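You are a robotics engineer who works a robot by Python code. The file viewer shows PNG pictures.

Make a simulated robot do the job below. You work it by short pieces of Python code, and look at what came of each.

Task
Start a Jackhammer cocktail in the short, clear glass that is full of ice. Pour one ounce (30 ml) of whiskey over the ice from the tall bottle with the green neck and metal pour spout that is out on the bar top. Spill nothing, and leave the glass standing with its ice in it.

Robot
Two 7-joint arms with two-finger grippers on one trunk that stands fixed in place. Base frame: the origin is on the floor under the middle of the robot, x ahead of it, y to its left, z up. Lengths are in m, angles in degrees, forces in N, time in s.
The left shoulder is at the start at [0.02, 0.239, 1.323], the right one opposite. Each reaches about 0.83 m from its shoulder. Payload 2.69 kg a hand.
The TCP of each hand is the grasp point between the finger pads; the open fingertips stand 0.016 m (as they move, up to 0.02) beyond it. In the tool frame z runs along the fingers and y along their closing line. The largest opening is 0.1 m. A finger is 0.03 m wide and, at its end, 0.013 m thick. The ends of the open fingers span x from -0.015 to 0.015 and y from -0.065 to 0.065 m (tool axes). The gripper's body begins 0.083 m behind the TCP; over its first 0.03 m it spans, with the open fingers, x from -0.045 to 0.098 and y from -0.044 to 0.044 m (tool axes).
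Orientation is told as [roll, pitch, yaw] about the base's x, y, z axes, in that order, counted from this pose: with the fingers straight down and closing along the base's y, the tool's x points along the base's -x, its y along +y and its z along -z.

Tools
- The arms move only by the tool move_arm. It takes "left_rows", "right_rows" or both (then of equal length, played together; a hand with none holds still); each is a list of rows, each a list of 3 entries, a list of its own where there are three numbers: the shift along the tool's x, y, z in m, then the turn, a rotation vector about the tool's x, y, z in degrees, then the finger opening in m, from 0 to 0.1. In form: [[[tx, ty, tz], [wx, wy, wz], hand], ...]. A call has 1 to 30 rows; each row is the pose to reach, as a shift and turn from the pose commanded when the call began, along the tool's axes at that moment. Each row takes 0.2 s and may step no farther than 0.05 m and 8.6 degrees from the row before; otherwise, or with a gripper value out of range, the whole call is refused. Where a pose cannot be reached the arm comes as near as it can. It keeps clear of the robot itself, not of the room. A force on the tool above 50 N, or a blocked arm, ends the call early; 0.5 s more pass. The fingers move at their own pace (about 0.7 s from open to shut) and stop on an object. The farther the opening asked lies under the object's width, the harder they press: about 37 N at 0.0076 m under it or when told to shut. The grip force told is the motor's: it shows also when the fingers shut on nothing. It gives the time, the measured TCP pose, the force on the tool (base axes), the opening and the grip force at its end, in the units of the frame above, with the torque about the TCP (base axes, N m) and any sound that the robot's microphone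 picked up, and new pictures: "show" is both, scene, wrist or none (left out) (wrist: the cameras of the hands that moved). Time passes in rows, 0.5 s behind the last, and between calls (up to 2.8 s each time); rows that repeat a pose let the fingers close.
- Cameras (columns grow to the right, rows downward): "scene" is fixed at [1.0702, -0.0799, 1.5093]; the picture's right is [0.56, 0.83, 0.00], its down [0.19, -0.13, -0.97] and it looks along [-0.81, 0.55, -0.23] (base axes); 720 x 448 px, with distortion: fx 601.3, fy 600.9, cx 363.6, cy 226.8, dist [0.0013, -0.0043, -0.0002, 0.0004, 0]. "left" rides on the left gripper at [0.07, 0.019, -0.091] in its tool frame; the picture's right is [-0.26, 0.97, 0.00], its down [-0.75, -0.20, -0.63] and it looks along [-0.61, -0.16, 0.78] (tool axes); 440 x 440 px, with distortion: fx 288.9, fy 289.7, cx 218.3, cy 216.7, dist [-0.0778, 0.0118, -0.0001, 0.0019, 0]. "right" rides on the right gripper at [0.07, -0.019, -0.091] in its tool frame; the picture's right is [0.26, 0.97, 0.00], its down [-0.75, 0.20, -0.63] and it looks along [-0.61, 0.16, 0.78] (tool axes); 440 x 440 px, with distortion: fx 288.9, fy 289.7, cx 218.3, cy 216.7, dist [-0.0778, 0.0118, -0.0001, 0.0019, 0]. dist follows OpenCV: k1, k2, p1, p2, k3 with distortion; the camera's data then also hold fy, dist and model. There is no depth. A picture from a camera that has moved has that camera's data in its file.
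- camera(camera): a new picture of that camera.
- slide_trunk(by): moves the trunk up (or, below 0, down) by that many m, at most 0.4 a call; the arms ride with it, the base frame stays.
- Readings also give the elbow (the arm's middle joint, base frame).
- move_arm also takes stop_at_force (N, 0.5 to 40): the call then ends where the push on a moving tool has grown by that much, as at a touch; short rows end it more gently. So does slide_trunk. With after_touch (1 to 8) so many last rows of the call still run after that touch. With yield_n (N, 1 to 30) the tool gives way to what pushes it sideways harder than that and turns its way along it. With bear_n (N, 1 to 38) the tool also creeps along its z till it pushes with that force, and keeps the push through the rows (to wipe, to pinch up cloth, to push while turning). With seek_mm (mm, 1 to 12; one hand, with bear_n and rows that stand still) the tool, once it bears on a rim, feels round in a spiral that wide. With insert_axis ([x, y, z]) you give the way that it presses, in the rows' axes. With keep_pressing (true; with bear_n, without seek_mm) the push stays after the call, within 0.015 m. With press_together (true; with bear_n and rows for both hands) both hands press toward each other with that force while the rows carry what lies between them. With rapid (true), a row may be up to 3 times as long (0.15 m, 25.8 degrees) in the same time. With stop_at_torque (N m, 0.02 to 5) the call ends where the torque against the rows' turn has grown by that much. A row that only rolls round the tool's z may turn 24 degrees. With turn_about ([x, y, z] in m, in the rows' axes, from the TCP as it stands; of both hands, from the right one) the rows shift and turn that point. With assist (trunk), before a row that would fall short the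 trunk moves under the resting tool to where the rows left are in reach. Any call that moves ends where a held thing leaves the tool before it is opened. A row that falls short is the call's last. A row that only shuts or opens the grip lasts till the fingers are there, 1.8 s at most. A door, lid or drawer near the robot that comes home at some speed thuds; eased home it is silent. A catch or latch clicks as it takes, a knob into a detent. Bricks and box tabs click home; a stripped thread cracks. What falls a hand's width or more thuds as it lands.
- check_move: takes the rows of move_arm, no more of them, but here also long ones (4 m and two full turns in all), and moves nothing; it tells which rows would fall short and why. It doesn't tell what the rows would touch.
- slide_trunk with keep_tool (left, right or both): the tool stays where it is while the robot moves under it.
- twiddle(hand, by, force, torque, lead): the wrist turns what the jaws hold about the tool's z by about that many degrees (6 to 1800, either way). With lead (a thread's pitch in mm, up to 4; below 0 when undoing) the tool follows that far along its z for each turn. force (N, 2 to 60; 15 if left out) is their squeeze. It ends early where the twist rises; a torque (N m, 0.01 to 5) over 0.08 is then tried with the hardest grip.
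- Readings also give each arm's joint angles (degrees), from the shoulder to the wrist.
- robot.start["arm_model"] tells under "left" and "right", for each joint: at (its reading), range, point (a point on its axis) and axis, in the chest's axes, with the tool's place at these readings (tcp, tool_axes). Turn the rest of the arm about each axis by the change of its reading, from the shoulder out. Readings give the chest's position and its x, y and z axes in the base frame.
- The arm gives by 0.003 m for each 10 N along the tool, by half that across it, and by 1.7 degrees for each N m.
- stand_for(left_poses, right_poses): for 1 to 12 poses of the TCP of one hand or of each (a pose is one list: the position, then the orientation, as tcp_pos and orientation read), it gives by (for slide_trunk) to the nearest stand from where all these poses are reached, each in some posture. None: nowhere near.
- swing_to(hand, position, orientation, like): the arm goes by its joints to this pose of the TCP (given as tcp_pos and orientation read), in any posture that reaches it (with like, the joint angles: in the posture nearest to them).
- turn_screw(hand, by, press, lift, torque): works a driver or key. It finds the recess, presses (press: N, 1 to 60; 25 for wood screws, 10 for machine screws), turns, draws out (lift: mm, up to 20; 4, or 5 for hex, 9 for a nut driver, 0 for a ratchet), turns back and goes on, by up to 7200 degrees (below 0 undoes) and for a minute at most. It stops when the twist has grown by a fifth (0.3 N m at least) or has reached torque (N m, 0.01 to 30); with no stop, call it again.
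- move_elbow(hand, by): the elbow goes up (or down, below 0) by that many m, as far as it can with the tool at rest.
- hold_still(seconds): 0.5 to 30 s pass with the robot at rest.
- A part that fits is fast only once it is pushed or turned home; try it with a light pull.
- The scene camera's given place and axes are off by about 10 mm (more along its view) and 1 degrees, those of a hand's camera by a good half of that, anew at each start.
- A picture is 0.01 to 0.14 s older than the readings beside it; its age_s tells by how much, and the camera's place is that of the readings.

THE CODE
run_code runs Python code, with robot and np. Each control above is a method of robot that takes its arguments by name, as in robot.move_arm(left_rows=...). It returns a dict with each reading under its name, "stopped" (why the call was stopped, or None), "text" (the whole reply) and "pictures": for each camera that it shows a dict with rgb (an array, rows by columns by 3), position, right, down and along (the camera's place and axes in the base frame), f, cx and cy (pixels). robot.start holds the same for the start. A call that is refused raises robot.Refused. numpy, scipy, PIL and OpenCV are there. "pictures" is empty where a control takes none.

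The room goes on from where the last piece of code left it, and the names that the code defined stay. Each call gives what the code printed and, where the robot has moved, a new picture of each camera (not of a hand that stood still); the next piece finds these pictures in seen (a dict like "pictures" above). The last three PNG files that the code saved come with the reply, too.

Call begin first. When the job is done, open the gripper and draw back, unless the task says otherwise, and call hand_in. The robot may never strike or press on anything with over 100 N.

Request:
begin()

```text
The code runs in /workdir/runs/start0.
time_s: 0.0
left_tcp_pos: [0.3846, 0.4098, 1.4592]
left_orientation: [-0.1, 0.0, 0.0]
left_ft_force: [-0.4, 0.7, 0.2]
left_moment: [-0.01, -0.01, 0.01]
left_gripper_width: 0.1001
left_grasp_force: 0.0
left_joint angles: [168.6, -1.2, -34.8, 79.8, 8.1, -90.7, -33.9]
left_elbow: [0.1104, 0.2494, 1.6352]
right_tcp_pos: [0.4299, 0.0389, 1.3982]
right_orientation: [-0.1, 0.0, 0.0]
right_ft_force: [0.0, 0.7, 0.1]
right_moment: [-0.01, 0.0, -0.01]
right_gripper_width: 0.1002
right_grasp_force: 0.1
right_joint angles: [153.5, -10.6, 42.2, 65.8, -11.0, -87.0, 42.8]
right_elbow: [0.1792, -0.1578, 1.5958]
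trunk travel left (down, up): [-0.55, 0.14]
chest position: [0.022, -0.0009, 1.3226]
chest axes: [[0.9999, -0.0001, -0.0172], [0.0001, 1.0, -0.0001], [0.0172, 0.0001, 0.9999]]
at 0 s; pictures: scene, right, left
```

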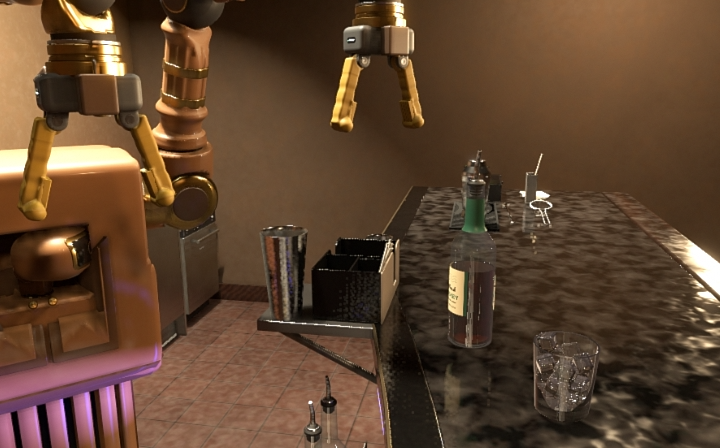

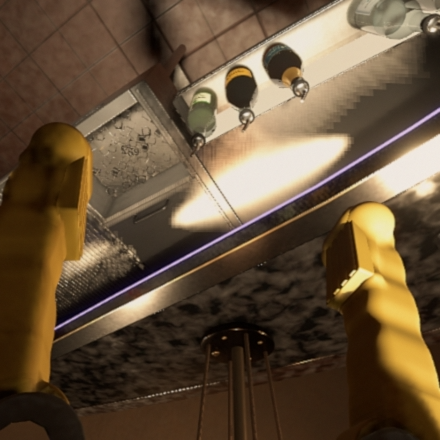

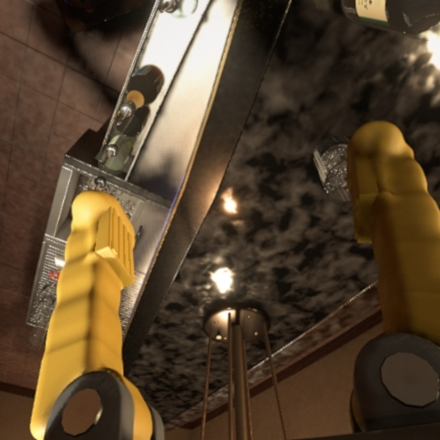

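```python
from PIL import Image
s=robot.start
for k,v in s.items():
    if k!='pictures': print(k, v if k!='text' else '')
for k,v in s['pictures'].items():
    print(k,{a:b for a,b in v.items() if a!='rgb'})
im=Image.fromarray(s['pictures']['scene']['rgb'])
im.crop((400,130,660,448)).resize((1040,1272),Image.LANCZOS).save('a.png')
im.resize((1440,896),Image.LANCZOS).save('b.png')
```

```text
stopped None
text 
time_s 0.0
left_tcp_pos [0.3846, 0.4098, 1.4592]
left_orientation [-0.1, 0.0, 0.0]
left_ft_force [-0.4, 0.7, 0.2]
left_moment [-0.01, -0.01, 0.01]
left_gripper_width 0.1001
left_grasp_force 0.0
left_joint angles [168.6, -1.2, -34.8, 79.8, 8.1, -90.7, -33.9]
left_elbow [0.1104, 0.2494, 1.6352]
right_tcp_pos [0.4299, 0.0389, 1.3982]
right_orientation [-0.1, 0.0, 0.0]
right_ft_force [0.0, 0.7, 0.1]
right_moment [-0.01, 0.0, -0.01]
right_gripper_width 0.1002
right_grasp_force 0.1
right_joint angles [153.5, -10.6, 42.2, 65.8, -11.0, -87.0, 42.8]
right_elbow [0.1792, -0.1578, 1.5958]
trunk travel left (down, up) [-0.55, 0.14]
chest position [0.022, -0.0009, 1.3226]
chest axes [[0.9999, -0.0001, -0.0172], [0.0001, 1.0, -0.0001], [0.0172, 0.0001, 0.9999]]
arm_model {'left': {'at': [168.57, -1.2, -34.8, 79.82, 8.13, -90.68, -33.9], 'range': [[-66.0, 170.0], [-23.0, 147.0], [-147.0, 147.0], [2.0, 144.0], [-164.0, 164.0], [-115.0, 115.0], [-172.0, 172.0]], 'point': [[-0.0028, 0.1697, 0.0004], [-0.0028, 0.2387, 0.0004], [0.0147, 0.2367, 0.0955], [0.0796, 0.2488, 0.3134], [0.1596, 0.2984, 0.3464], [0.3273, 0.4113, 0.3542], [0.3292, 0.4112, 0.2993]], 'axis': [[0.0, -1.0, -0.0001], [-0.9834, 0.0, 0.1813], [-0.1813, 0.021, -0.9832], [-0.5582, 0.8209, 0.1204], [-0.829, -0.5579, -0.0388], [0.5576, -0.8299, 0.0211], [-0.0342, 0.0025, 0.9994]], 'slides': [False, False, False, False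, False, False, False], 'tcp': [0.3343, 0.4108, 0.1494], 'tool_axes': [[-0.9994, -0.0002, -0.0342], [-0.0001, 1.0, -0.0025], [0.0342, -0.0025, -0.9994]]}, 'right': {'at': [153.54, -10.62, 42.24, 65.8, -11.01, -86.97, 42.81], 'range': [[-66.0, 170.0], [-23.0, 147.0], [-147.0, 147.0], [2.0, 144.0], [-164.0, 164.0], [-115.0, 115.0], [-172.0, 172.0]], 'point': [[-0.0028, -0.1699, 0.0004], [-0.0028, -0.2389, 0.0004], [0.0381, -0.2211, 0.0862], [0.1517, -0.16, 0.2738], [0.2255, -0.0984, 0.3002], [0.3742, 0.0388, 0.2944], [0.3761, 0.0387, 0.2394]], 'axis': [[0.0, -1.0, -0.0001], [0.9028, 0.0, -0.4301], [0.4227, 0.1842, 0.8874], [-0.6655, 0.7277, 0.166], [0.7344, 0.6782, -0.0286], [0.6788, -0.7339, 0.0253], [0.035, -0.0021, -0.9994]], 'slides': [False, False, False, False, False, False, False], 'tcp': [0.3813, 0.0384, 0.0895], 'tool_axes': [[-0.9994, 0.0004, -0.035], [0.0005, 1.0, -0.002], [0.035, -0.0021, -0.9994]]}}
scene {'position': array([ 1.0702, -0.0799,  1.5093]), 'right': array([0.5601, 0.8284, 0.    ]), 'down': array([ 0.1915, -0.1295, -0.9729]), 'along': array([-0.806 ,  0.545 , -0.2311]), 'f': 601.3, 'cx': 363.6, 'cy': 226.8, 'fy': 600.9, 'dist': array([ 0.0013, -0.0043, -0.0002,  0.0004,  0.    ]), 'model': 'radial', 'age_s': 0.047}
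right {'position': array([0.361 , 0.02  , 1.4888]), 'right': array([-0.2571,  0.9664, -0.0035]), 'down': array([0.7496, 0.2018, 0.6304]), 'along': array([ 0.6099,  0.1594, -0.7763]), 'f': 288.9, 'cx': 218.3, 'cy': 216.7, 'fy': 289.7, 'dist': array([-0.0778,  0.0118, -0.0001,  0.0019,  0.    ]), 'model': 'radial', 'age_s': 0.025}
left {'position': array([0.3165, 0.4298, 1.5521]), 'right': array([ 0.2584,  0.966 , -0.0025]), 'down': array([ 0.7506, -0.1992,  0.6301]), 'along': array([ 0.6082, -0.1647, -0.7765]), 'f': 288.9, 'cx': 218.3, 'cy': 216.7, 'fy': 289.7, 'dist': array([-0.0778,  0.0118, -0.0001,  0.0019,  0.    ]), 'model': 'radial', 'age_s': 0.026}
at 0 s; pictures: a.png, b.png
```

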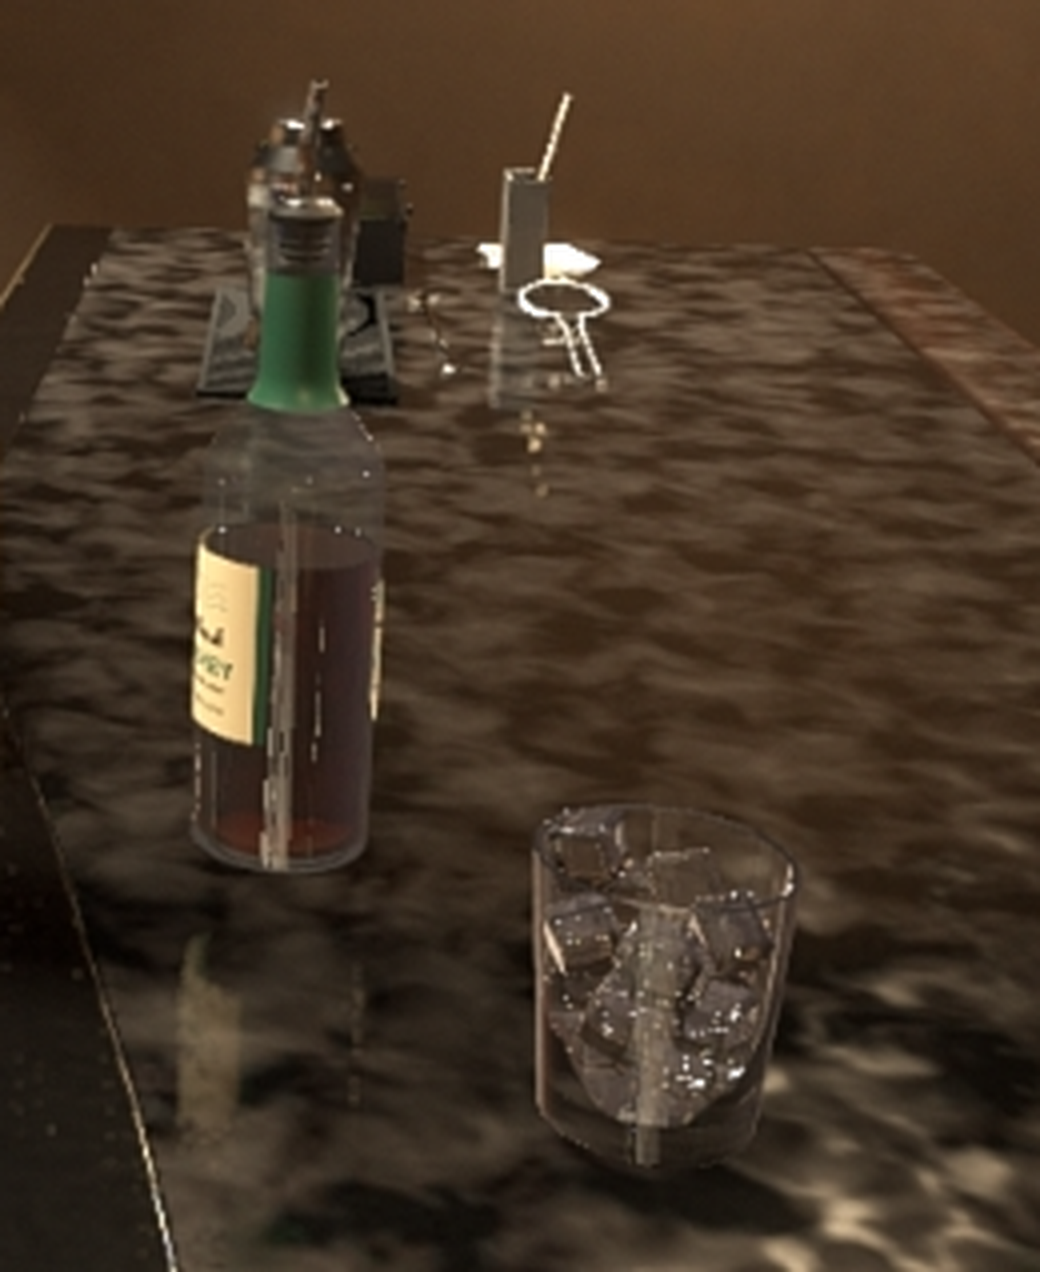

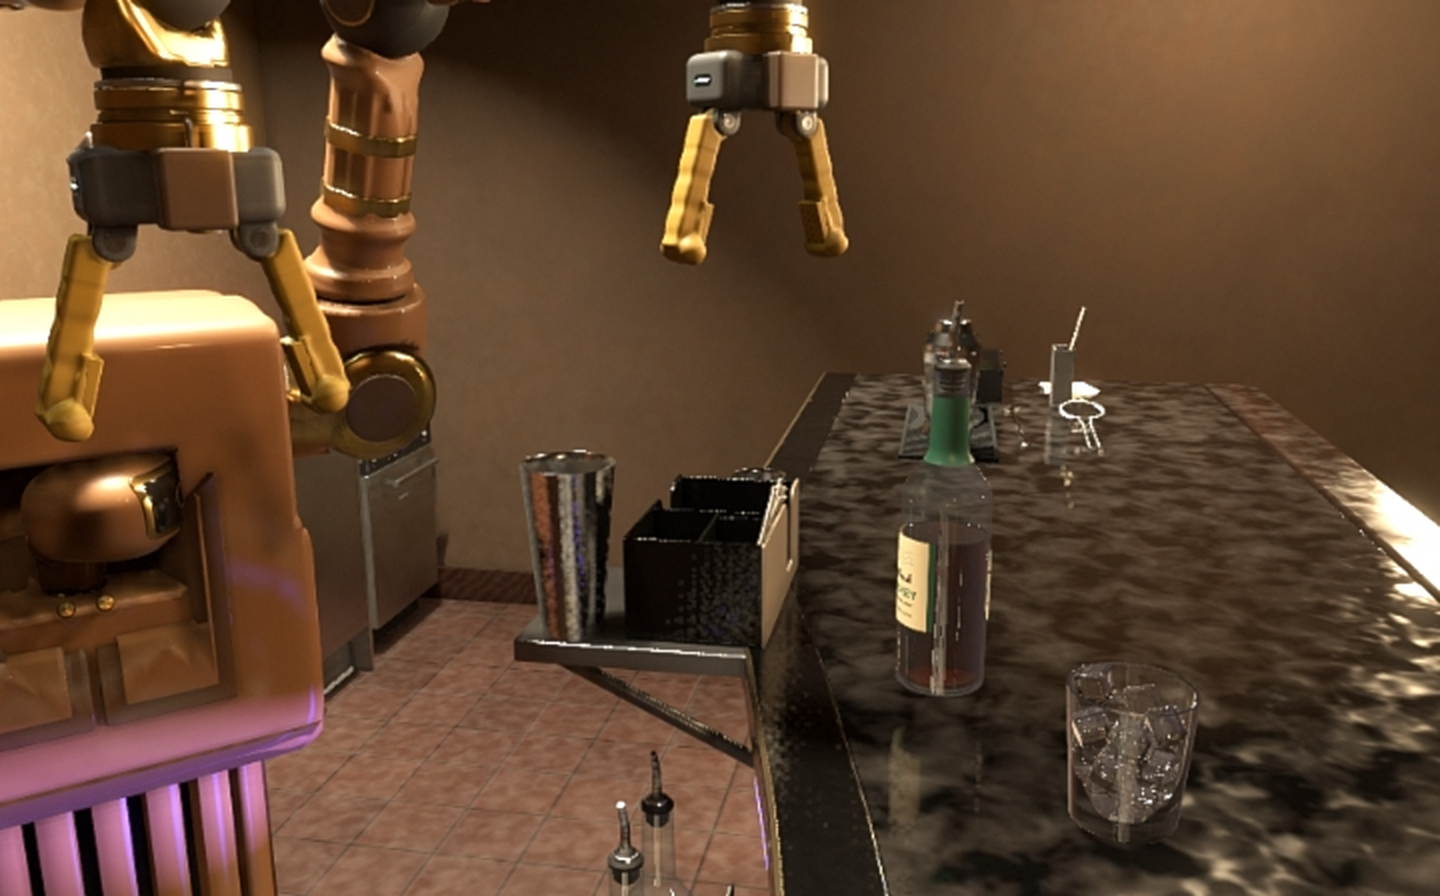

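```python
import cv2
from scipy.spatial.transform import Rotation as Rot
np.set_printoptions(precision=4,suppress=True,linewidth=150)
R0=np.diag([-1.,1,-1])
def ori2R(o): return Rot.from_euler('xyz',o,degrees=True).as_matrix()@R0
def R2ori(R): return Rot.from_matrix(R@R0.T).as_euler('xyz',degrees=True)
def K(c): return np.array([[c['f'],0,c['cx']],[0,c['fy'],c['cy']],[0,0,1]])
def CR(c): return np.array([c['right'],c['down'],c['along']]).T
def ray(c,u,v):
    p=cv2.undistortPoints(np.array([[[u,v]]],float),K(c),np.array(c['dist']))[0,0]
    d=CR(c)@np.array([p[0],p[1],1]); return np.array(c['position']),d/np.linalg.norm(d)
def proj(c,P):
    P=np.atleast_2d(P).astype(float); q=(P-c['position'])@CR(c)
    return cv2.projectPoints(q,np.zeros(3),np.zeros(3),K(c),np.array(c['dist']))[0][:,0]
def tri(obs):
    A=np.zeros((3,3));b=np.zeros(3)
    rs=[ray(*o) for o in obs]
    for o,d in rs:
        M=np.eye(3)-np.outer(d,d);A+=M;b+=M@o
    p=np.linalg.solve(A,b)
    return p,[np.linalg.norm(np.cross(p-o,d)) for o,d in rs]
def onz(c,u,v,z):
    o,d=ray(c,u,v);return o+d*(z-o[2])/d[2]
def crop(c,box,sc,name,gain=1):
    a=c['rgb'] if isinstance(c,dict) else c
    if gain!=1: a=(255*(a/255.)**(1/gain)).astype(np.uint8)
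    im=Image.fromarray(a).crop(box); im=im.resize((int(im.width*sc),int(im.height*sc)),Image.BICUBIC); im.save(name)
P0=s['pictures']
crop(P0['left'],(0,0,440,440),2.5,'a.png',1.4)
print(tri([(P0['scene'],565,345),(P0['left'],345,168)]))
for z in (1.0,1.05,1.1,1.15):
    print(z,onz(P0['scene'],562,408,z),onz(P0['scene'],470,340,z))
```

```text
(array([0.5887, 0.5699, 1.1575]), [np.float64(0.007979365233130057), np.float64(0.007979365233130238)])
1.0 [0.5229 0.6768 1.    ] [0.2457 0.7401 1.    ]
1.05 [0.5767 0.6025 1.05  ] [0.3266 0.6596 1.05  ]
1.1 [0.6304 0.5282 1.1   ] [0.4076 0.5791 1.1   ]
1.15 [0.6841 0.4539 1.15  ] [0.4885 0.4986 1.15  ]
at 0 s; pictures: a.png
```

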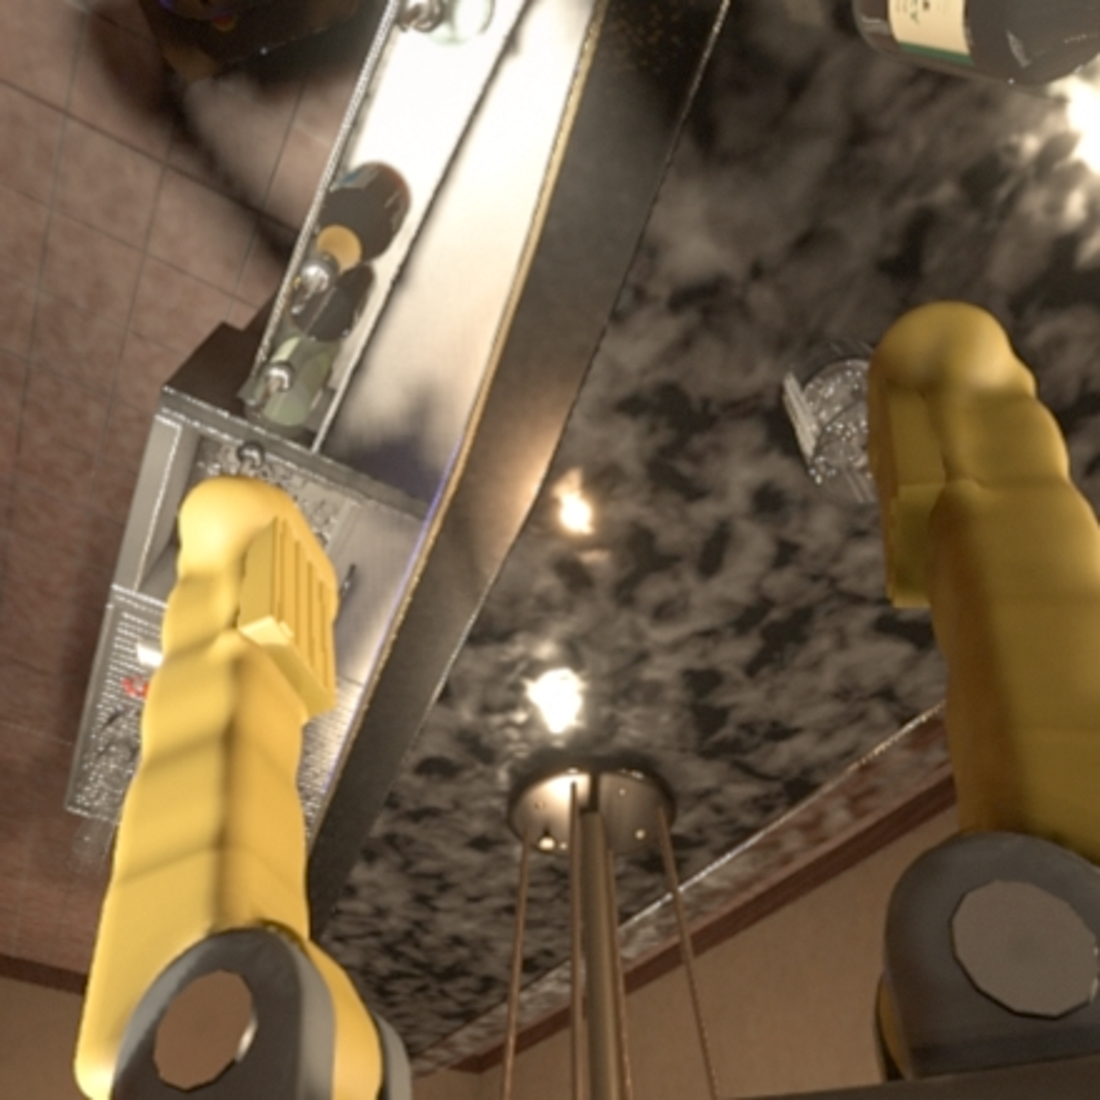

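```python
print('pole',tri([(P0['left'],237,322),(P0['right'],238,343)]))
cmd={h:[np.array(s[h+'_tcp_pos']),ori2R(s[h+'_orientation'])] for h in('left','right')}
grip={'left':0.1,'right':0.1}
last=s
def sync(r,h): cmd[h]=[np.array(r[h+'_tcp_pos']),ori2R(r[h+'_orientation'])]
def rows_for(h,poses,g=None):
    p0,Rc=cmd[h]; g=grip[h] if g is None else g
    return [[(Rc.T@(p-p0)).tolist(),np.degrees(Rot.from_matrix(Rc.T@R).as_rotvec()).tolist(),g] for p,R in poses]
def interp(p0,Ra,p1,Rb,dp=0.03,da=6,n=None):
    rv=Rot.from_matrix(Ra.T@Rb).as_rotvec()
    if n is None: n=int(max(1,np.ceil(np.linalg.norm(p1-p0)/dp),np.ceil(np.degrees(np.linalg.norm(rv))/da)))
    return [(p0+(p1-p0)*i/n,Ra@Rot.from_rotvec(rv*i/n).as_matrix()) for i in range(1,n+1)]
def brief(r,h):
    print(h,'t',r['time_s'],'pos',r[h+'_tcp_pos'],'ori',r[h+'_orientation'],'F',r[h+'_ft_force'],'M',r[h+'_moment'],'w',r[h+'_gripper_width'],'gf',r[h+'_grasp_force'],'q',r[h+'_joint angles'],'el',r[h+'_elbow'],'stop',r['stopped'])
def play(h,poses,g=None,show='none',quiet=False,**kw):
    global last
    if g is not None: grip[h]=g
    for i in range(0,len(poses),30):
        ch=poses[i:i+30]
        a={h+'_rows':rows_for(h,ch)}
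        if show!='none': a['show']=show
        r=robot.move_arm(**a,**kw); last=r
        if r['stopped']:
            print('STOPPED',r['text']); sync(r,h); return r
        cmd[h]=[ch[-1][0].copy(),ch[-1][1].copy()]
    if not quiet: brief(r,h)
    return r
def goto(h,p,R=None,dp=0.03,da=6,**kw):
    R=cmd[h][1] if R is None else R
    return play(h,interp(cmd[h][0],cmd[h][1],np.array(p,float),R,dp,da),**kw)
def chk(h,poses):
    r=robot.check_move(**{h+'_rows':rows_for(h,poses)}); print(r['text']); return r
r=goto('left',[0.385,0.41,1.47],ori2R([0,0,50]))
print(r['text'])
```

```text
pole (array([1.1071, 0.2762, 1.0804]), [np.float64(0.005895621770518359), np.float64(0.00589562177051833)])
left t 3.2 pos [0.3829, 0.4094, 1.4704] ori [-0.3, 0.2, 49.9] F [0.0, 0.0, 0.3] M [-0.01, 0.0, 0.0] w 0.1001 gf 0.0 q [163.2, -7.7, -46.8, 78.1, 18.4, -94.7, 7.0] el [0.1327, 0.2154, 1.626] stop None
time_s: 3.2
left_tcp_pos: [0.3829, 0.4094, 1.4704]
left_orientation: [-0.3, 0.2, 49.9]
left_ft_force: [0.0, 0.0, 0.3]
left_moment: [-0.01, 0.0, 0.0]
left_gripper_width: 0.1001
left_grasp_force: 0.0
left_joint angles: [163.2, -7.7, -46.8, 78.1, 18.4, -94.7, 7.0]
left_elbow: [0.1327, 0.2154, 1.626]
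right_tcp_pos: [0.4298, 0.039, 1.3979]
right_orientation: [-0.2, 0.0, 0.0]
right_ft_force: [0.9, 0.0, 0.1]
right_moment: [-0.01, -0.02, 0.0]
right_gripper_width: 0.1002
right_grasp_force: 0.1
right_joint angles: [153.5, -10.7, 42.2, 65.7, -11.0, -87.0, 42.8]
right_elbow: [0.1792, -0.1578, 1.5958]
left joints allow a turn about the tool's z of: [200.0, -190.0]
trunk travel left (down, up): [-0.55, 0.14]
chest position: [0.0218, -0.0009, 1.3226]
chest axes: [[0.9999, -0.0001, -0.0172], [0.0001, 1.0, 0.0], [0.0172, 0.0, 0.9999]]
at 3 s; pictures: scene, left
```

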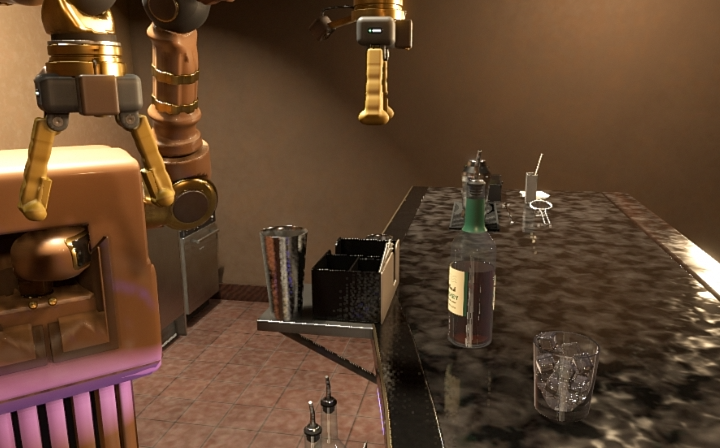

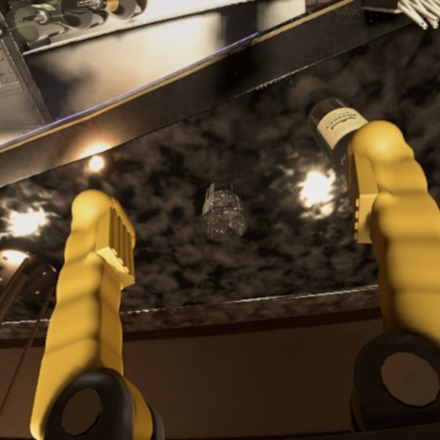

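```python
V={}
V['l1']=seen['left']; V['s1']=seen['scene']
r=goto('left',[0.36,0.40,1.47],ori2R([0,-25,105]),show='wrist')
V['l2']=r['pictures']['left']
print({a:b for a,b in V['l2'].items() if a!='rgb'})
crop(V['l2'],(0,0,440,440),2.5,'a.png',1.4)
crop(V['l1'],(180,160,270,260),10,'b.png',1.8)
```

```text
left t 6.3 pos [0.3582, 0.4004, 1.469] ori [0.1, -24.7, 105.3] F [0.0, 0.3, 0.1] M [-0.01, -0.03, -0.02] w 0.1001 gf 0.0 q [164.6, -22.7, -45.4, 89.9, 5.3, -83.0, 64.6] el [0.1185, 0.1329, 1.6102] stop None
{'position': array([0.3675, 0.2974, 1.5248]), 'right': array([-0.9939, -0.0267,  0.1069]), 'down': array([0.0831, 0.4554, 0.8863]), 'along': array([-0.0724,  0.8899, -0.4504]), 'f': 288.9, 'cx': 218.3, 'cy': 216.7, 'fy': 289.7, 'dist': array([-0.0778,  0.0118, -0.0001,  0.0019,  0.    ]), 'model': 'radial', 'age_s': 0.02}
at 6 s; pictures: scene, left, a.png, b.png
```

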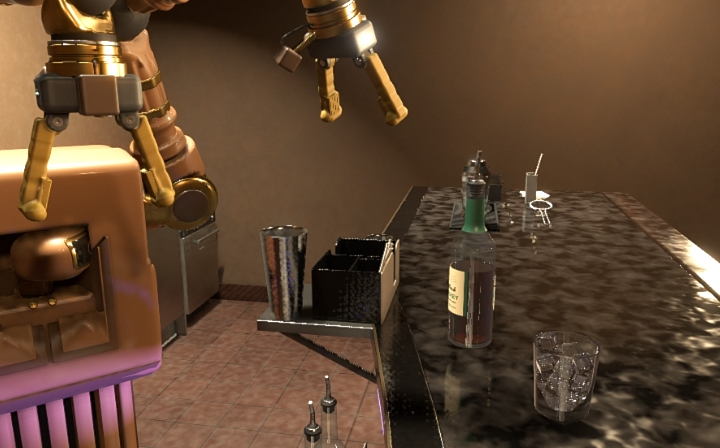

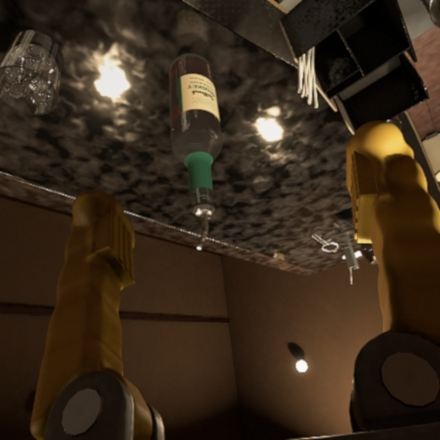

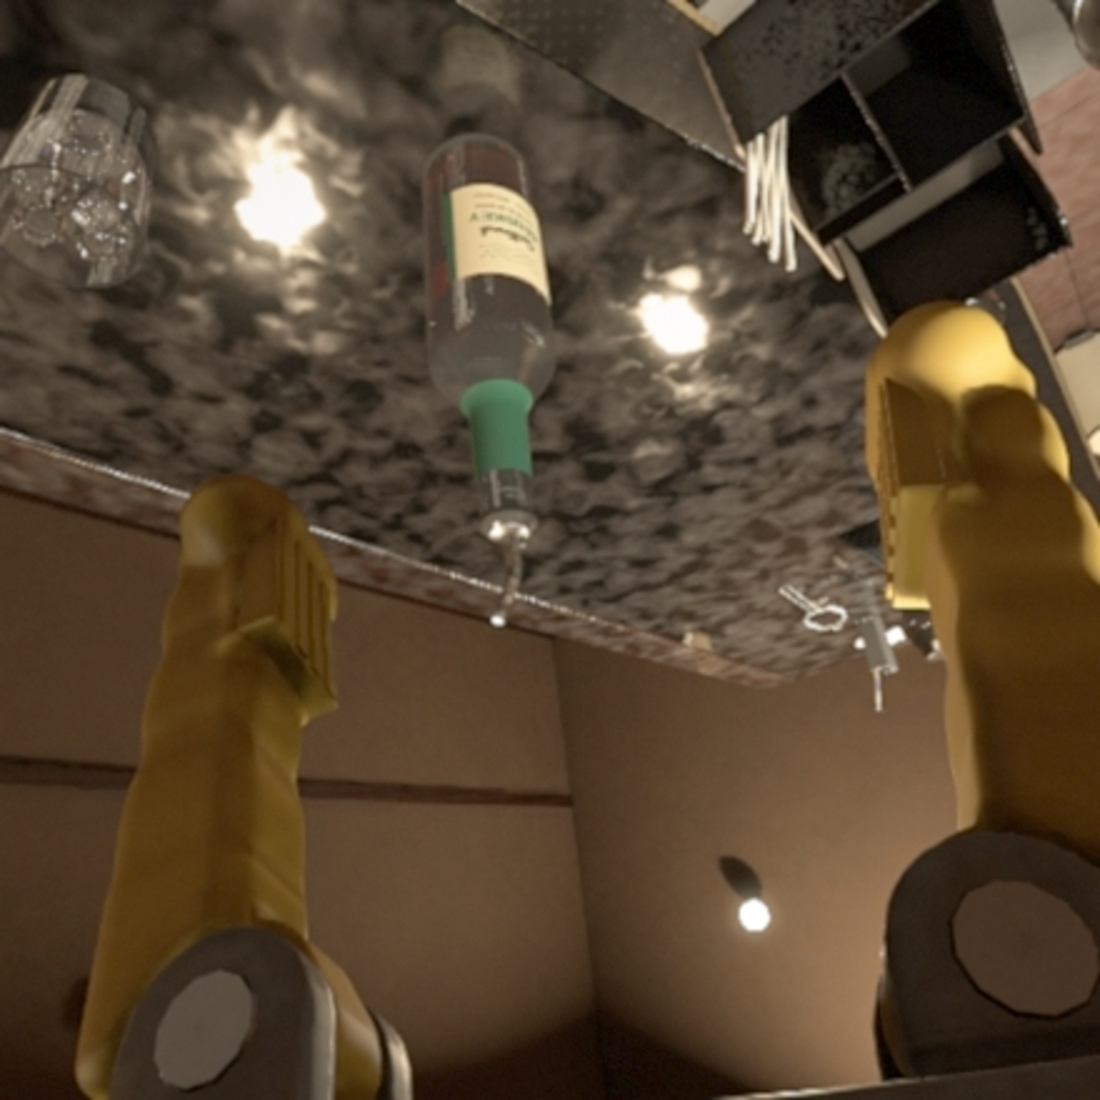

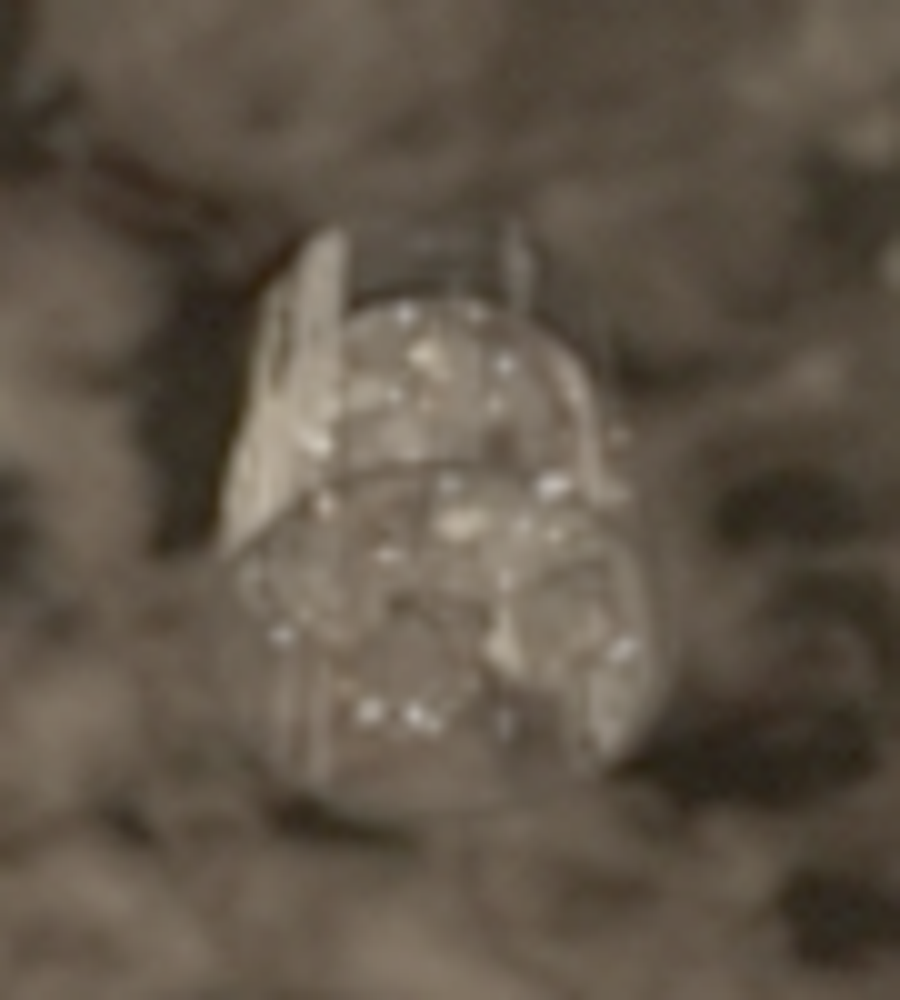

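```python
from PIL import ImageDraw
def zoom(c,box,sc,name,gain=1.4,pts=None,step=10,rot=False):
    a=c['rgb']
    a=(255*(a/255.)**(1/gain)).astype(np.uint8)
    im=Image.fromarray(a).crop(box); im=im.resize((int(im.width*sc),int(im.height*sc)),Image.BICUBIC)
    d=ImageDraw.Draw(im)
    f=lambda u,v:((u-box[0]+.5)*sc,(v-box[1]+.5)*sc)
    for u in range(int(np.ceil(box[0]/step))*step,box[2],step):
        x=f(u,0)[0]; d.line([(x,0),(x,8)],fill=(0,255,255)); d.text((x+2,8),str(u),fill=(0,255,255))
    for v in range(int(np.ceil(box[1]/step))*step,box[3],step):
        y=f(0,v)[1]; d.line([(0,y),(8,y)],fill=(0,255,255)); d.text((10,y-5),str(v),fill=(0,255,255))
    if pts is not None:
        for u,v in proj(c,pts):
            x,y=f(u,v); d.ellipse([x-1.2,y-1.2,x+1.2,y+1.2],fill=(0,255,0))
    if name: im.save(name)
    return im
zoom(V['l2'],(160,140,250,260),9,'a.png')
zoom(V['s1'],(435,140,525,250),9,'b.png')
zoom(V['s1'],(515,315,615,435),9,'c.png')
```

```text
at 6 s; pictures: a.png, b.png, c.png
```

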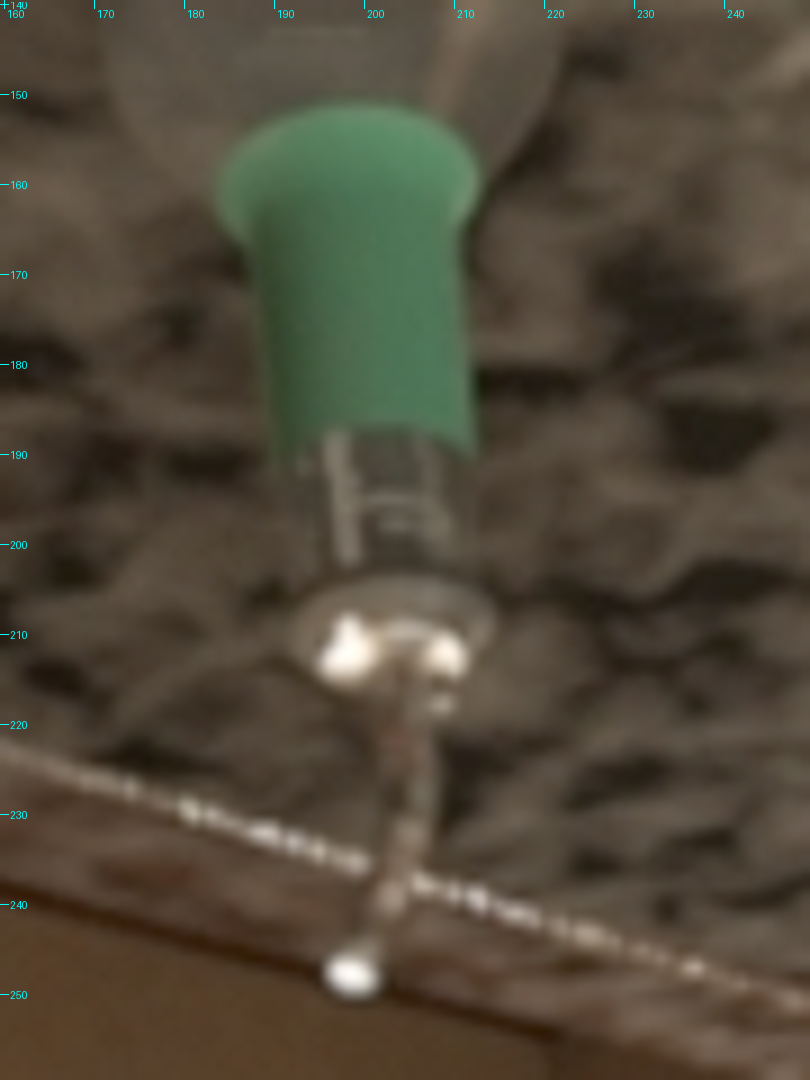

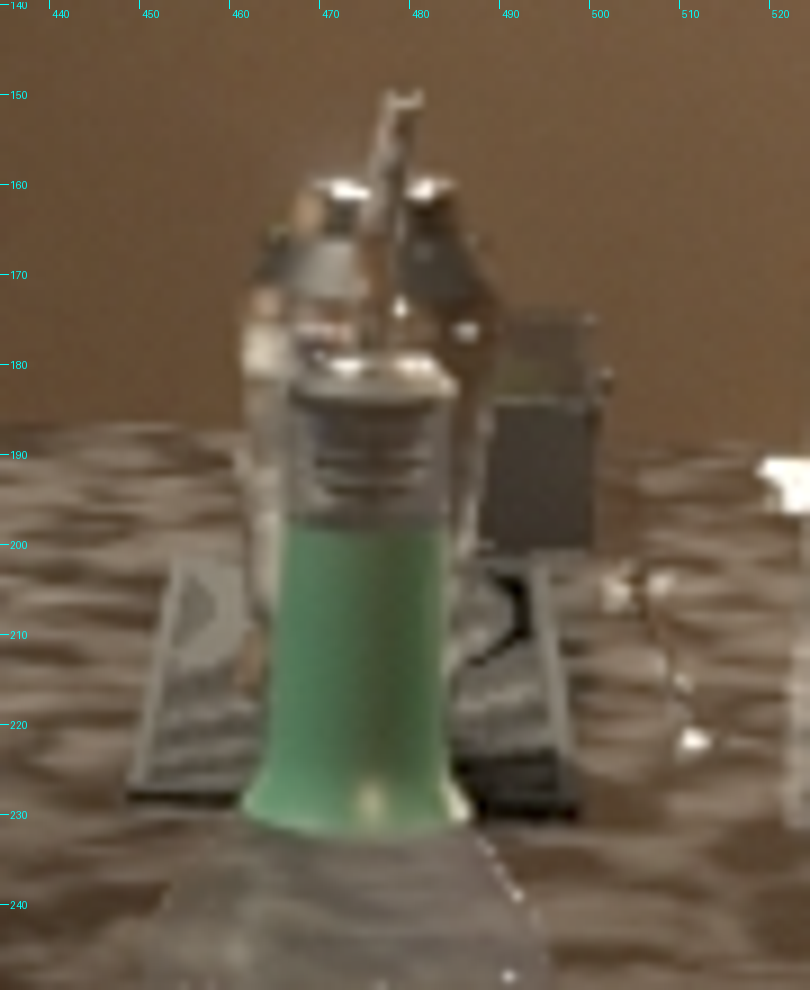

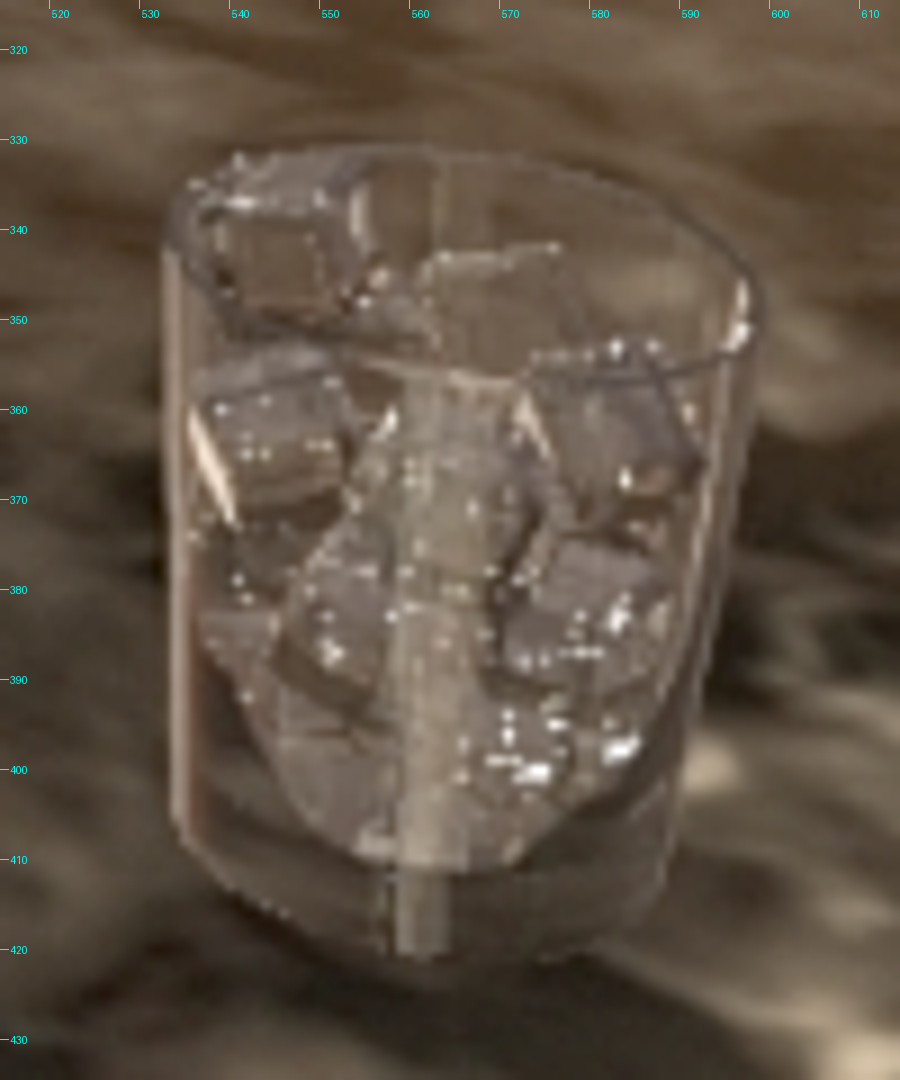

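```python
S=V['s1']
print('tip',tri([(S,479.5,150),(V['l2'],198.6,247.8)]))
print('collar',tri([(S,475.8,182),(V['l2'],203.2,209.5)]))
print('green bot',tri([(S,474,229),(V['l2'],198.2,160.5)]))
print('base',tri([(S,470,340),(V['l2'],189.5,70)]))
print('rim',tri([(S,566,344),(V['l1'],224.2,223.5),(V['l2'],27,90)]))
print('caddy', tri([(S,381,273),(V['l2'],306,82)]))
for uv in [(400,240),(381,272),(313,271),(335,240),(262,229),(308,229),(258,320),(378,327),(385,448),(445,448),(410,310)]:
    print(uv,[onz(S,*uv,z) for z in (1.07,1.2)])
print('edge',[onz(V['l1'],*uv,1.07) for uv in [(0,186),(150,128),(330,52),(0,160),(150,85),(300,20)]])
print('caddy',[onz(V['l2'],*uv,1.2) for uv in [(305,52),(335,112),(352,135),(428,97),(415,58),(335,30)]])
```

```text
tip (array([0.3695, 0.6181, 1.4037]), [np.float64(0.0023329042779563847), np.float64(0.0023329042779565226)])
collar (array([0.3598, 0.6225, 1.3503]), [np.float64(0.001978805637159145), np.float64(0.0019788056371589174)])
green bot (array([0.3603, 0.6227, 1.2712]), [np.float64(0.0014778859158578051), np.float64(0.0014778859158577503)])
base (array([0.3614, 0.6232, 1.0711]), [np.float64(0.0015192168112436004), np.float64(0.0015192168112434707)])
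rim (array([0.5957, 0.5702, 1.1641]), [np.float64(0.0025341588731867394), np.float64(0.00034206199421445784), np.float64(0.00269625029962403)])
caddy (array([0.184 , 0.5716, 1.1626]), [np.float64(0.01125748068938177), np.float64(0.0112574806893818)])
(400, 240) [array([-0.2659,  0.9507,  1.07  ]), array([0.1295, 0.6457, 1.2   ])]
(381, 272) [array([-0.0492,  0.7275,  1.07  ]), array([0.282 , 0.4885, 1.2   ])]
(313, 271) [array([-0.1476,  0.5961,  1.07  ]), array([0.2128, 0.3961, 1.2   ])]
(335, 240) [array([-0.3713,  0.7949,  1.07  ]), array([0.0553, 0.536 , 1.2   ])]
(262, 229) [array([-0.6145,  0.6774,  1.07  ]), array([-0.116 ,  0.4533,  1.2   ])]
(308, 229) [array([-0.5343,  0.7961,  1.07  ]), array([-0.0595,  0.5368,  1.2   ])]
(258, 320) [array([0.0644, 0.3564, 1.07  ]), array([0.362 , 0.2273, 1.2   ])]
(378, 327) [array([0.2207, 0.5268, 1.07  ]), array([0.4721, 0.3473, 1.2   ])]
(385, 448) [array([0.5367, 0.3128, 1.07  ]), array([0.6946, 0.1966, 1.2   ])]
(445, 448) [array([0.5784, 0.3744, 1.07  ]), array([0.7239, 0.24  , 1.2   ])]
(410, 310) [array([0.186 , 0.6298, 1.07  ]), array([0.4477, 0.4198, 1.2   ])]
edge [array([0.8511, 0.1691, 1.07  ]), array([0.5565, 0.3807, 1.07  ]), array([0.2878, 0.5494, 1.07  ]), array([0.7841, 0.1584, 1.07  ]), array([0.4909, 0.3468, 1.07  ]), array([0.2842, 0.4822, 1.07  ])]
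caddy [array([0.2192, 0.5104, 1.2   ]), array([0.1405, 0.6121, 1.2   ]), array([0.0872, 0.6673, 1.2   ]), array([-0.0056,  0.5866,  1.2   ]), array([0.0619, 0.5195, 1.2   ]), array([0.1904, 0.4829, 1.2   ])]
at 6 s; pictures: none, as the robot has not moved
```

```python
AM=s['arm_model']
def fk(h,q,chest=None):
    m=AM[h]; T=np.eye(4); pts=[]
    for i in range(7):
        p=np.array(m['point'][i]);a=np.array(m['axis'][i]);a=a/np.linalg.norm(a)
        pts.append(T[:3,:3]@p+T[:3,3])
        Rr=Rot.from_rotvec(a*np.radians(q[i]-m['at'][i])).as_matrix()
        Ti=np.eye(4);Ti[:3,:3]=Rr;Ti[:3,3]=p-Rr@p;T=T@Ti
    C=np.array(last['chest axes']).T; c0=np.array(last['chest position']) if chest is None else chest
    tcp=T[:3,:3]@np.array(m['tcp'])+T[:3,3]
    return C@tcp+c0, C@T[:3,:3]@np.array(m['tool_axes']).T, np.array(pts)@C.T+c0
for q,p in [([168.6,-1.2,-34.8,79.8,8.1,-90.7,-33.9],[0.3846,0.4098,1.4592]),([163.2,-7.7,-46.8,78.1,18.4,-94.7,7.0],[0.3829,0.4094,1.4704]),([164.6,-22.7,-45.4,89.9,5.3,-83.0,64.6],[0.3582,0.4004,1.469])]:
    a,b,c=fk('left',q);print(a,np.array(p)-a,R2ori(b),c[3])
def side(yaw,up=True,roll=0,pitch=0):
    z=np.array([np.cos(np.radians(yaw)),np.sin(np.radians(yaw)),0]);x=np.array([0,0,1. if up else -1.])
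    R=np.array([x,np.cross(z,x),z]).T
    return R@Rot.from_euler('y',pitch if not up else -pitch,degrees=True).as_matrix()@Rot.from_euler('z',roll,degrees=True).as_matrix()
B=np.array([0.360,0.6228,1.071])
for up in (True,False):
    R=side(70,up);p=B+[0,0,0.12]
    print(up,R2ori(R)); chk('left',[(p-0.12*R[:,2],R),(p,R)])
```

```text
[0.3587 0.4099 1.4664] [ 0.0259 -0.0001 -0.0072] [-0.1127 -0.9817  0.0084] [0.1068 0.2478 1.6345]
[0.3566 0.4089 1.4767] [ 0.0263  0.0005 -0.0063] [-1.0175 -0.5482 49.939 ] [0.1318 0.2158 1.6258]
[0.3318 0.3992 1.4756] [ 0.0264  0.0012 -0.0066] [ -1.0481 -24.4225 105.5338] [0.1204 0.1326 1.6121]
solution.py:74: UserWarning: Gimbal lock detected. Setting third angle to zero since it is not possible to uniquely determine all angles.
True [110.  90.   0.]
left hand would fall short: row 1, 2 (row 1: the arm would meet the robot's body; short by 0.258 m and 137.0 degrees; another posture of the arm reaches the last pose; with assist the robot looks for a place from which the rows are in reach)
False [ 70. -90.   0.]
left hand would fall short: row 1, 2 (row 1: the arm would meet the robot's body; short by 0.21 m and 51.0 degrees; another posture of the arm reaches the last pose; with assist the robot looks for a place from which the rows are in reach)
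at 6 s; pictures: scene
```

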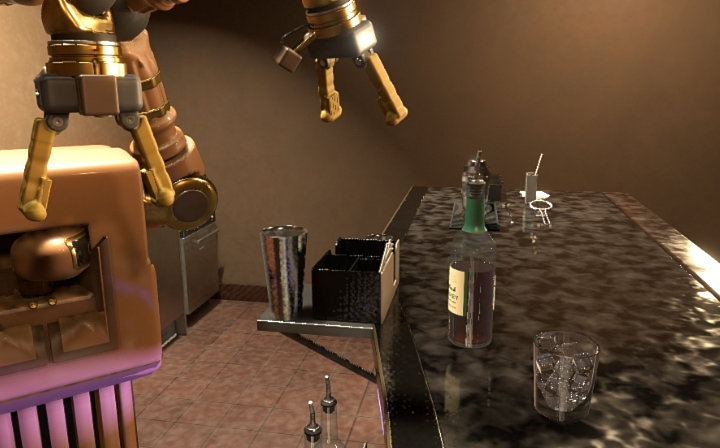

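```python
import warnings; warnings.filterwarnings('ignore')
from scipy.optimize import least_squares
OFF=np.array([0.0262,0.0004,-0.0067])
def FK(h,q,dz=0):
    c=np.array([0.022,-0.0009,1.3226+dz])
    a,b,pts=fk(h,q,c); return a+OFF,b,pts
def IK(h,p,R,q0,dz=0,fix=None,w=1e-4):
    lo,hi=np.array(AM[h]['range']).T
    q0=np.clip(q0,lo+1,hi-1)
    def f(q):
        a,b,_=FK(h,q,dz)
        e=[*(a-p)*10,*Rot.from_matrix(R.T@b).as_rotvec(),*(w*(q-q0))]
        if fix: e.append((q[fix[0]]-fix[1])*0.02)
        return e
    r=least_squares(f,q0,bounds=(lo,hi),max_nfev=60)
    return r.x,np.linalg.norm(r.fun[:6])
rng=np.random.default_rng(0)
R=side(70,True);p=B+[0,0,0.12]
for dz in (0,0.12):
    sols=[]
    for i in range(40):
        lo,hi=np.array(AM['left']['range']).T
        q,e=IK('left',p,R,rng.uniform(lo,hi),dz,w=1e-5)
        if e<0.005: sols.append(q)
    print('dz',dz)
    for q in sorted(sols,key=lambda q:q[0]): print(q.round(0),FK('left',q,dz)[2][3].round(3))
print('tin',onz(S,286,315,1.075),'shelf',onz(S,258,321,1.07),onz(S,378,327,1.07),'caddy base',onz(S,313,317,1.072),onz(S,381,321,1.072),onz(V['l2'],283,18,1.072))
```

```text
dz 0
[ -56.   82. -147.  126.  -14.  102.  106.] [0.009 0.559 1.286]
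[ 33.  95. 119. 126.  -8. 104. 116.] [0.031 0.561 1.331]
[ 36.  95. 115. 126.  -8. 104. 116.] [0.03  0.561 1.33 ]
[  38.  -19. -114.  126.  164.  -30.  152.] [0.221 0.157 1.083]
[ 46.  94. 106. 126.  -8. 104. 115.] [0.028 0.561 1.326]
[ 64.  94.  89. 126.  -9. 104. 113.] [0.025 0.562 1.32 ]
[ 66.  94.  87. 126.  -9. 104. 113.] [0.024 0.562 1.319]
[ 66.  94.  87. 126.  -9. 104. 113.] [0.024 0.562 1.319]
[ 105.   -9.  -50.  126.   42.   57. -138.] [0.335 0.21  1.387]
[ 105.   -9.  -50.  126.   42.   57. -138.] [0.335 0.21  1.388]
[ 110.   -4.  -45.  126. -138.  -62.   35.] [0.329 0.236 1.416]
[ 112.   -3.  -44.  126.   42.   63. -147.] [0.327 0.244 1.423]
[ 112.   -2.  -44.  126. -138.  -64.   32.] [0.326 0.246 1.426]
[ 129.   21.  -29.  126.   36.   83. -172.] [0.266 0.366 1.49 ]
[ 132.   25.  -27.  126. -146.  -86.    4.] [0.251 0.387 1.493]
[ 133.   27.  -26.  126. -147.  -87.    2.] [0.245 0.395 1.494]
[ 133.  100.   26.  126.  164. -101.  -77.] [0.004 0.557 1.273]
[ 133.  100.   26.  126.  164. -101.  -77.] [0.004 0.557 1.273]
[ 133.  100.   26.  126.  164. -101.  -77.] [0.004 0.557 1.273]
[ 133.  100.   26.  126.  164. -101.  -77.] [0.004 0.557 1.273]
[ 133.  100.   26.  126.  164. -101.  -77.] [0.004 0.557 1.273]
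[138. 103.  23. 126. -18. 101. 101.] [-0.     0.555  1.261]
[ 139.  103.   22.  126.  162. -100.  -80.] [-0.001  0.554  1.258]
[ 140.  104.   21.  126.  161. -100.  -81.] [-0.003  0.553  1.254]
[ 141.  105.   21.  126.  161. -100.  -82.] [-0.004  0.552  1.25 ]
[156. 122.  18. 126. -29.  92.  81.] [-0.02   0.516  1.163]
[162. 132.  20. 126. -34.  86.  71.] [-0.019  0.483  1.115]
[165. 138.  21. 126. -36.  82.  65.] [-0.014  0.462  1.091]
dz 0.12
[  -0.   -2. -141.  112.  -60.   36.   53.] [0.04  0.247 1.12 ]
[   5.   -7. -135.  112.  -59.   30.   46.] [0.065 0.219 1.123]
[   5.   79.  134.  112.  159. -103.  -58.] [0.047 0.551 1.365]
[   7.   -9. -133.  112.  -58.   27.   43.] [0.076 0.208 1.126]
[  15.   81.  123.  112.  161. -104.  -55.] [0.055 0.552 1.373]
[  24.  -20. -113.  112.  158.  -12.  172.] [0.156 0.153 1.162]
[  24.  -20. -113.  112.  158.  -12.  172.] [0.156 0.153 1.162]
[  25.  -21. -112.  112.  164.  -11.  165.] [0.162 0.15  1.166]
[  25.  -21. -112.  112.  164.  -11.  165.] [0.162 0.15  1.166]
[  26.   82.  111.  112.  163. -104.  -53.] [0.061 0.553 1.38 ]
[  29.   82.  108.  112.  163. -104.  -53.] [0.063 0.553 1.382]
[  32.  -23. -104.  112. -164.  -11.  128.] [0.189 0.14  1.185]
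[  34.   82.  102.  112.  164. -105.  -52.] [0.066 0.553 1.385]
[  34.   82.  102.  112.  164. -105.  -52.] [0.066 0.553 1.385]
[  34.   82.  102.  112.  164. -105.  -52.] [0.066 0.553 1.385]
[  66.  -20.  -66.  112. -120.  -37.   59.] [0.301 0.154 1.307]
[  78.  -13.  -53.  112. -121.  -49.   48.] [0.329 0.188 1.361]
[  84.   -9.  -47.  112.   58.   56. -137.] [0.337 0.211 1.387]
[  84.   -8.  -46.  112.   58.   56. -137.] [0.337 0.212 1.389]
[  85.   -8.  -46.  112. -122.  -57.   42.] [0.338 0.215 1.392]
[  86.   -6.  -44.  112. -123.  -59.   41.] [0.34  0.224 1.401]
[  92.    1.  -37.  112. -126.  -67.   35.] [0.342 0.259 1.43 ]
[  94.    3.  -35.  112. -127.  -69.   33.] [0.341 0.271 1.439]
[  95.    5.  -32.  112. -128.  -72.   31.] [0.34  0.284 1.448]
[  97.    8.  -30.  112. -130.  -75.   28.] [0.337 0.3   1.457]
[ 104.   22.  -21.  112.   43.   86. -163.] [0.313 0.366 1.486]
[106.  70.  17. 112.   2. 107. 149.] [0.14  0.538 1.447]
[ 107.   31.  -15.  112.   36.   93. -171.] [0.287 0.412 1.495]
[108.  67.  13. 112.   5. 107. 152.] [0.152 0.533 1.455]
[109.  64.  10. 112.   8. 107. 155.] [0.165 0.526 1.463]
[111.  49.  -3. 112.  22. 102. 172.] [0.227 0.482 1.49 ]
[ 111.   56.    2.  112. -164. -105.  -15.] [0.2   0.504 1.48 ]
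[111.  55.   1. 112.  17. 104. 166.] [0.203 0.502 1.482]
[ 111.   53.   -0.  112. -162. -104.  -13.] [0.209 0.497 1.484]
[159. 122.  -3. 112. 142. -91. -79.] [-0.015  0.51   1.271]
[159. 121.  -4. 112. 142. -91. -78.] [-0.013  0.513  1.275]
[160. 134.   6. 112. 134. -82. -89.] [-0.031  0.471  1.224]
tin [0.0827 0.4068 1.075 ] shelf [0.069  0.3543 1.07  ] [0.2207 0.5268 1.07  ] caddy base [0.1144 0.4486 1.072 ] [0.2041 0.5455 1.072 ] [0.2125 0.5365 1.072 ]
at 6 s; pictures: none, as the robot has not moved
```

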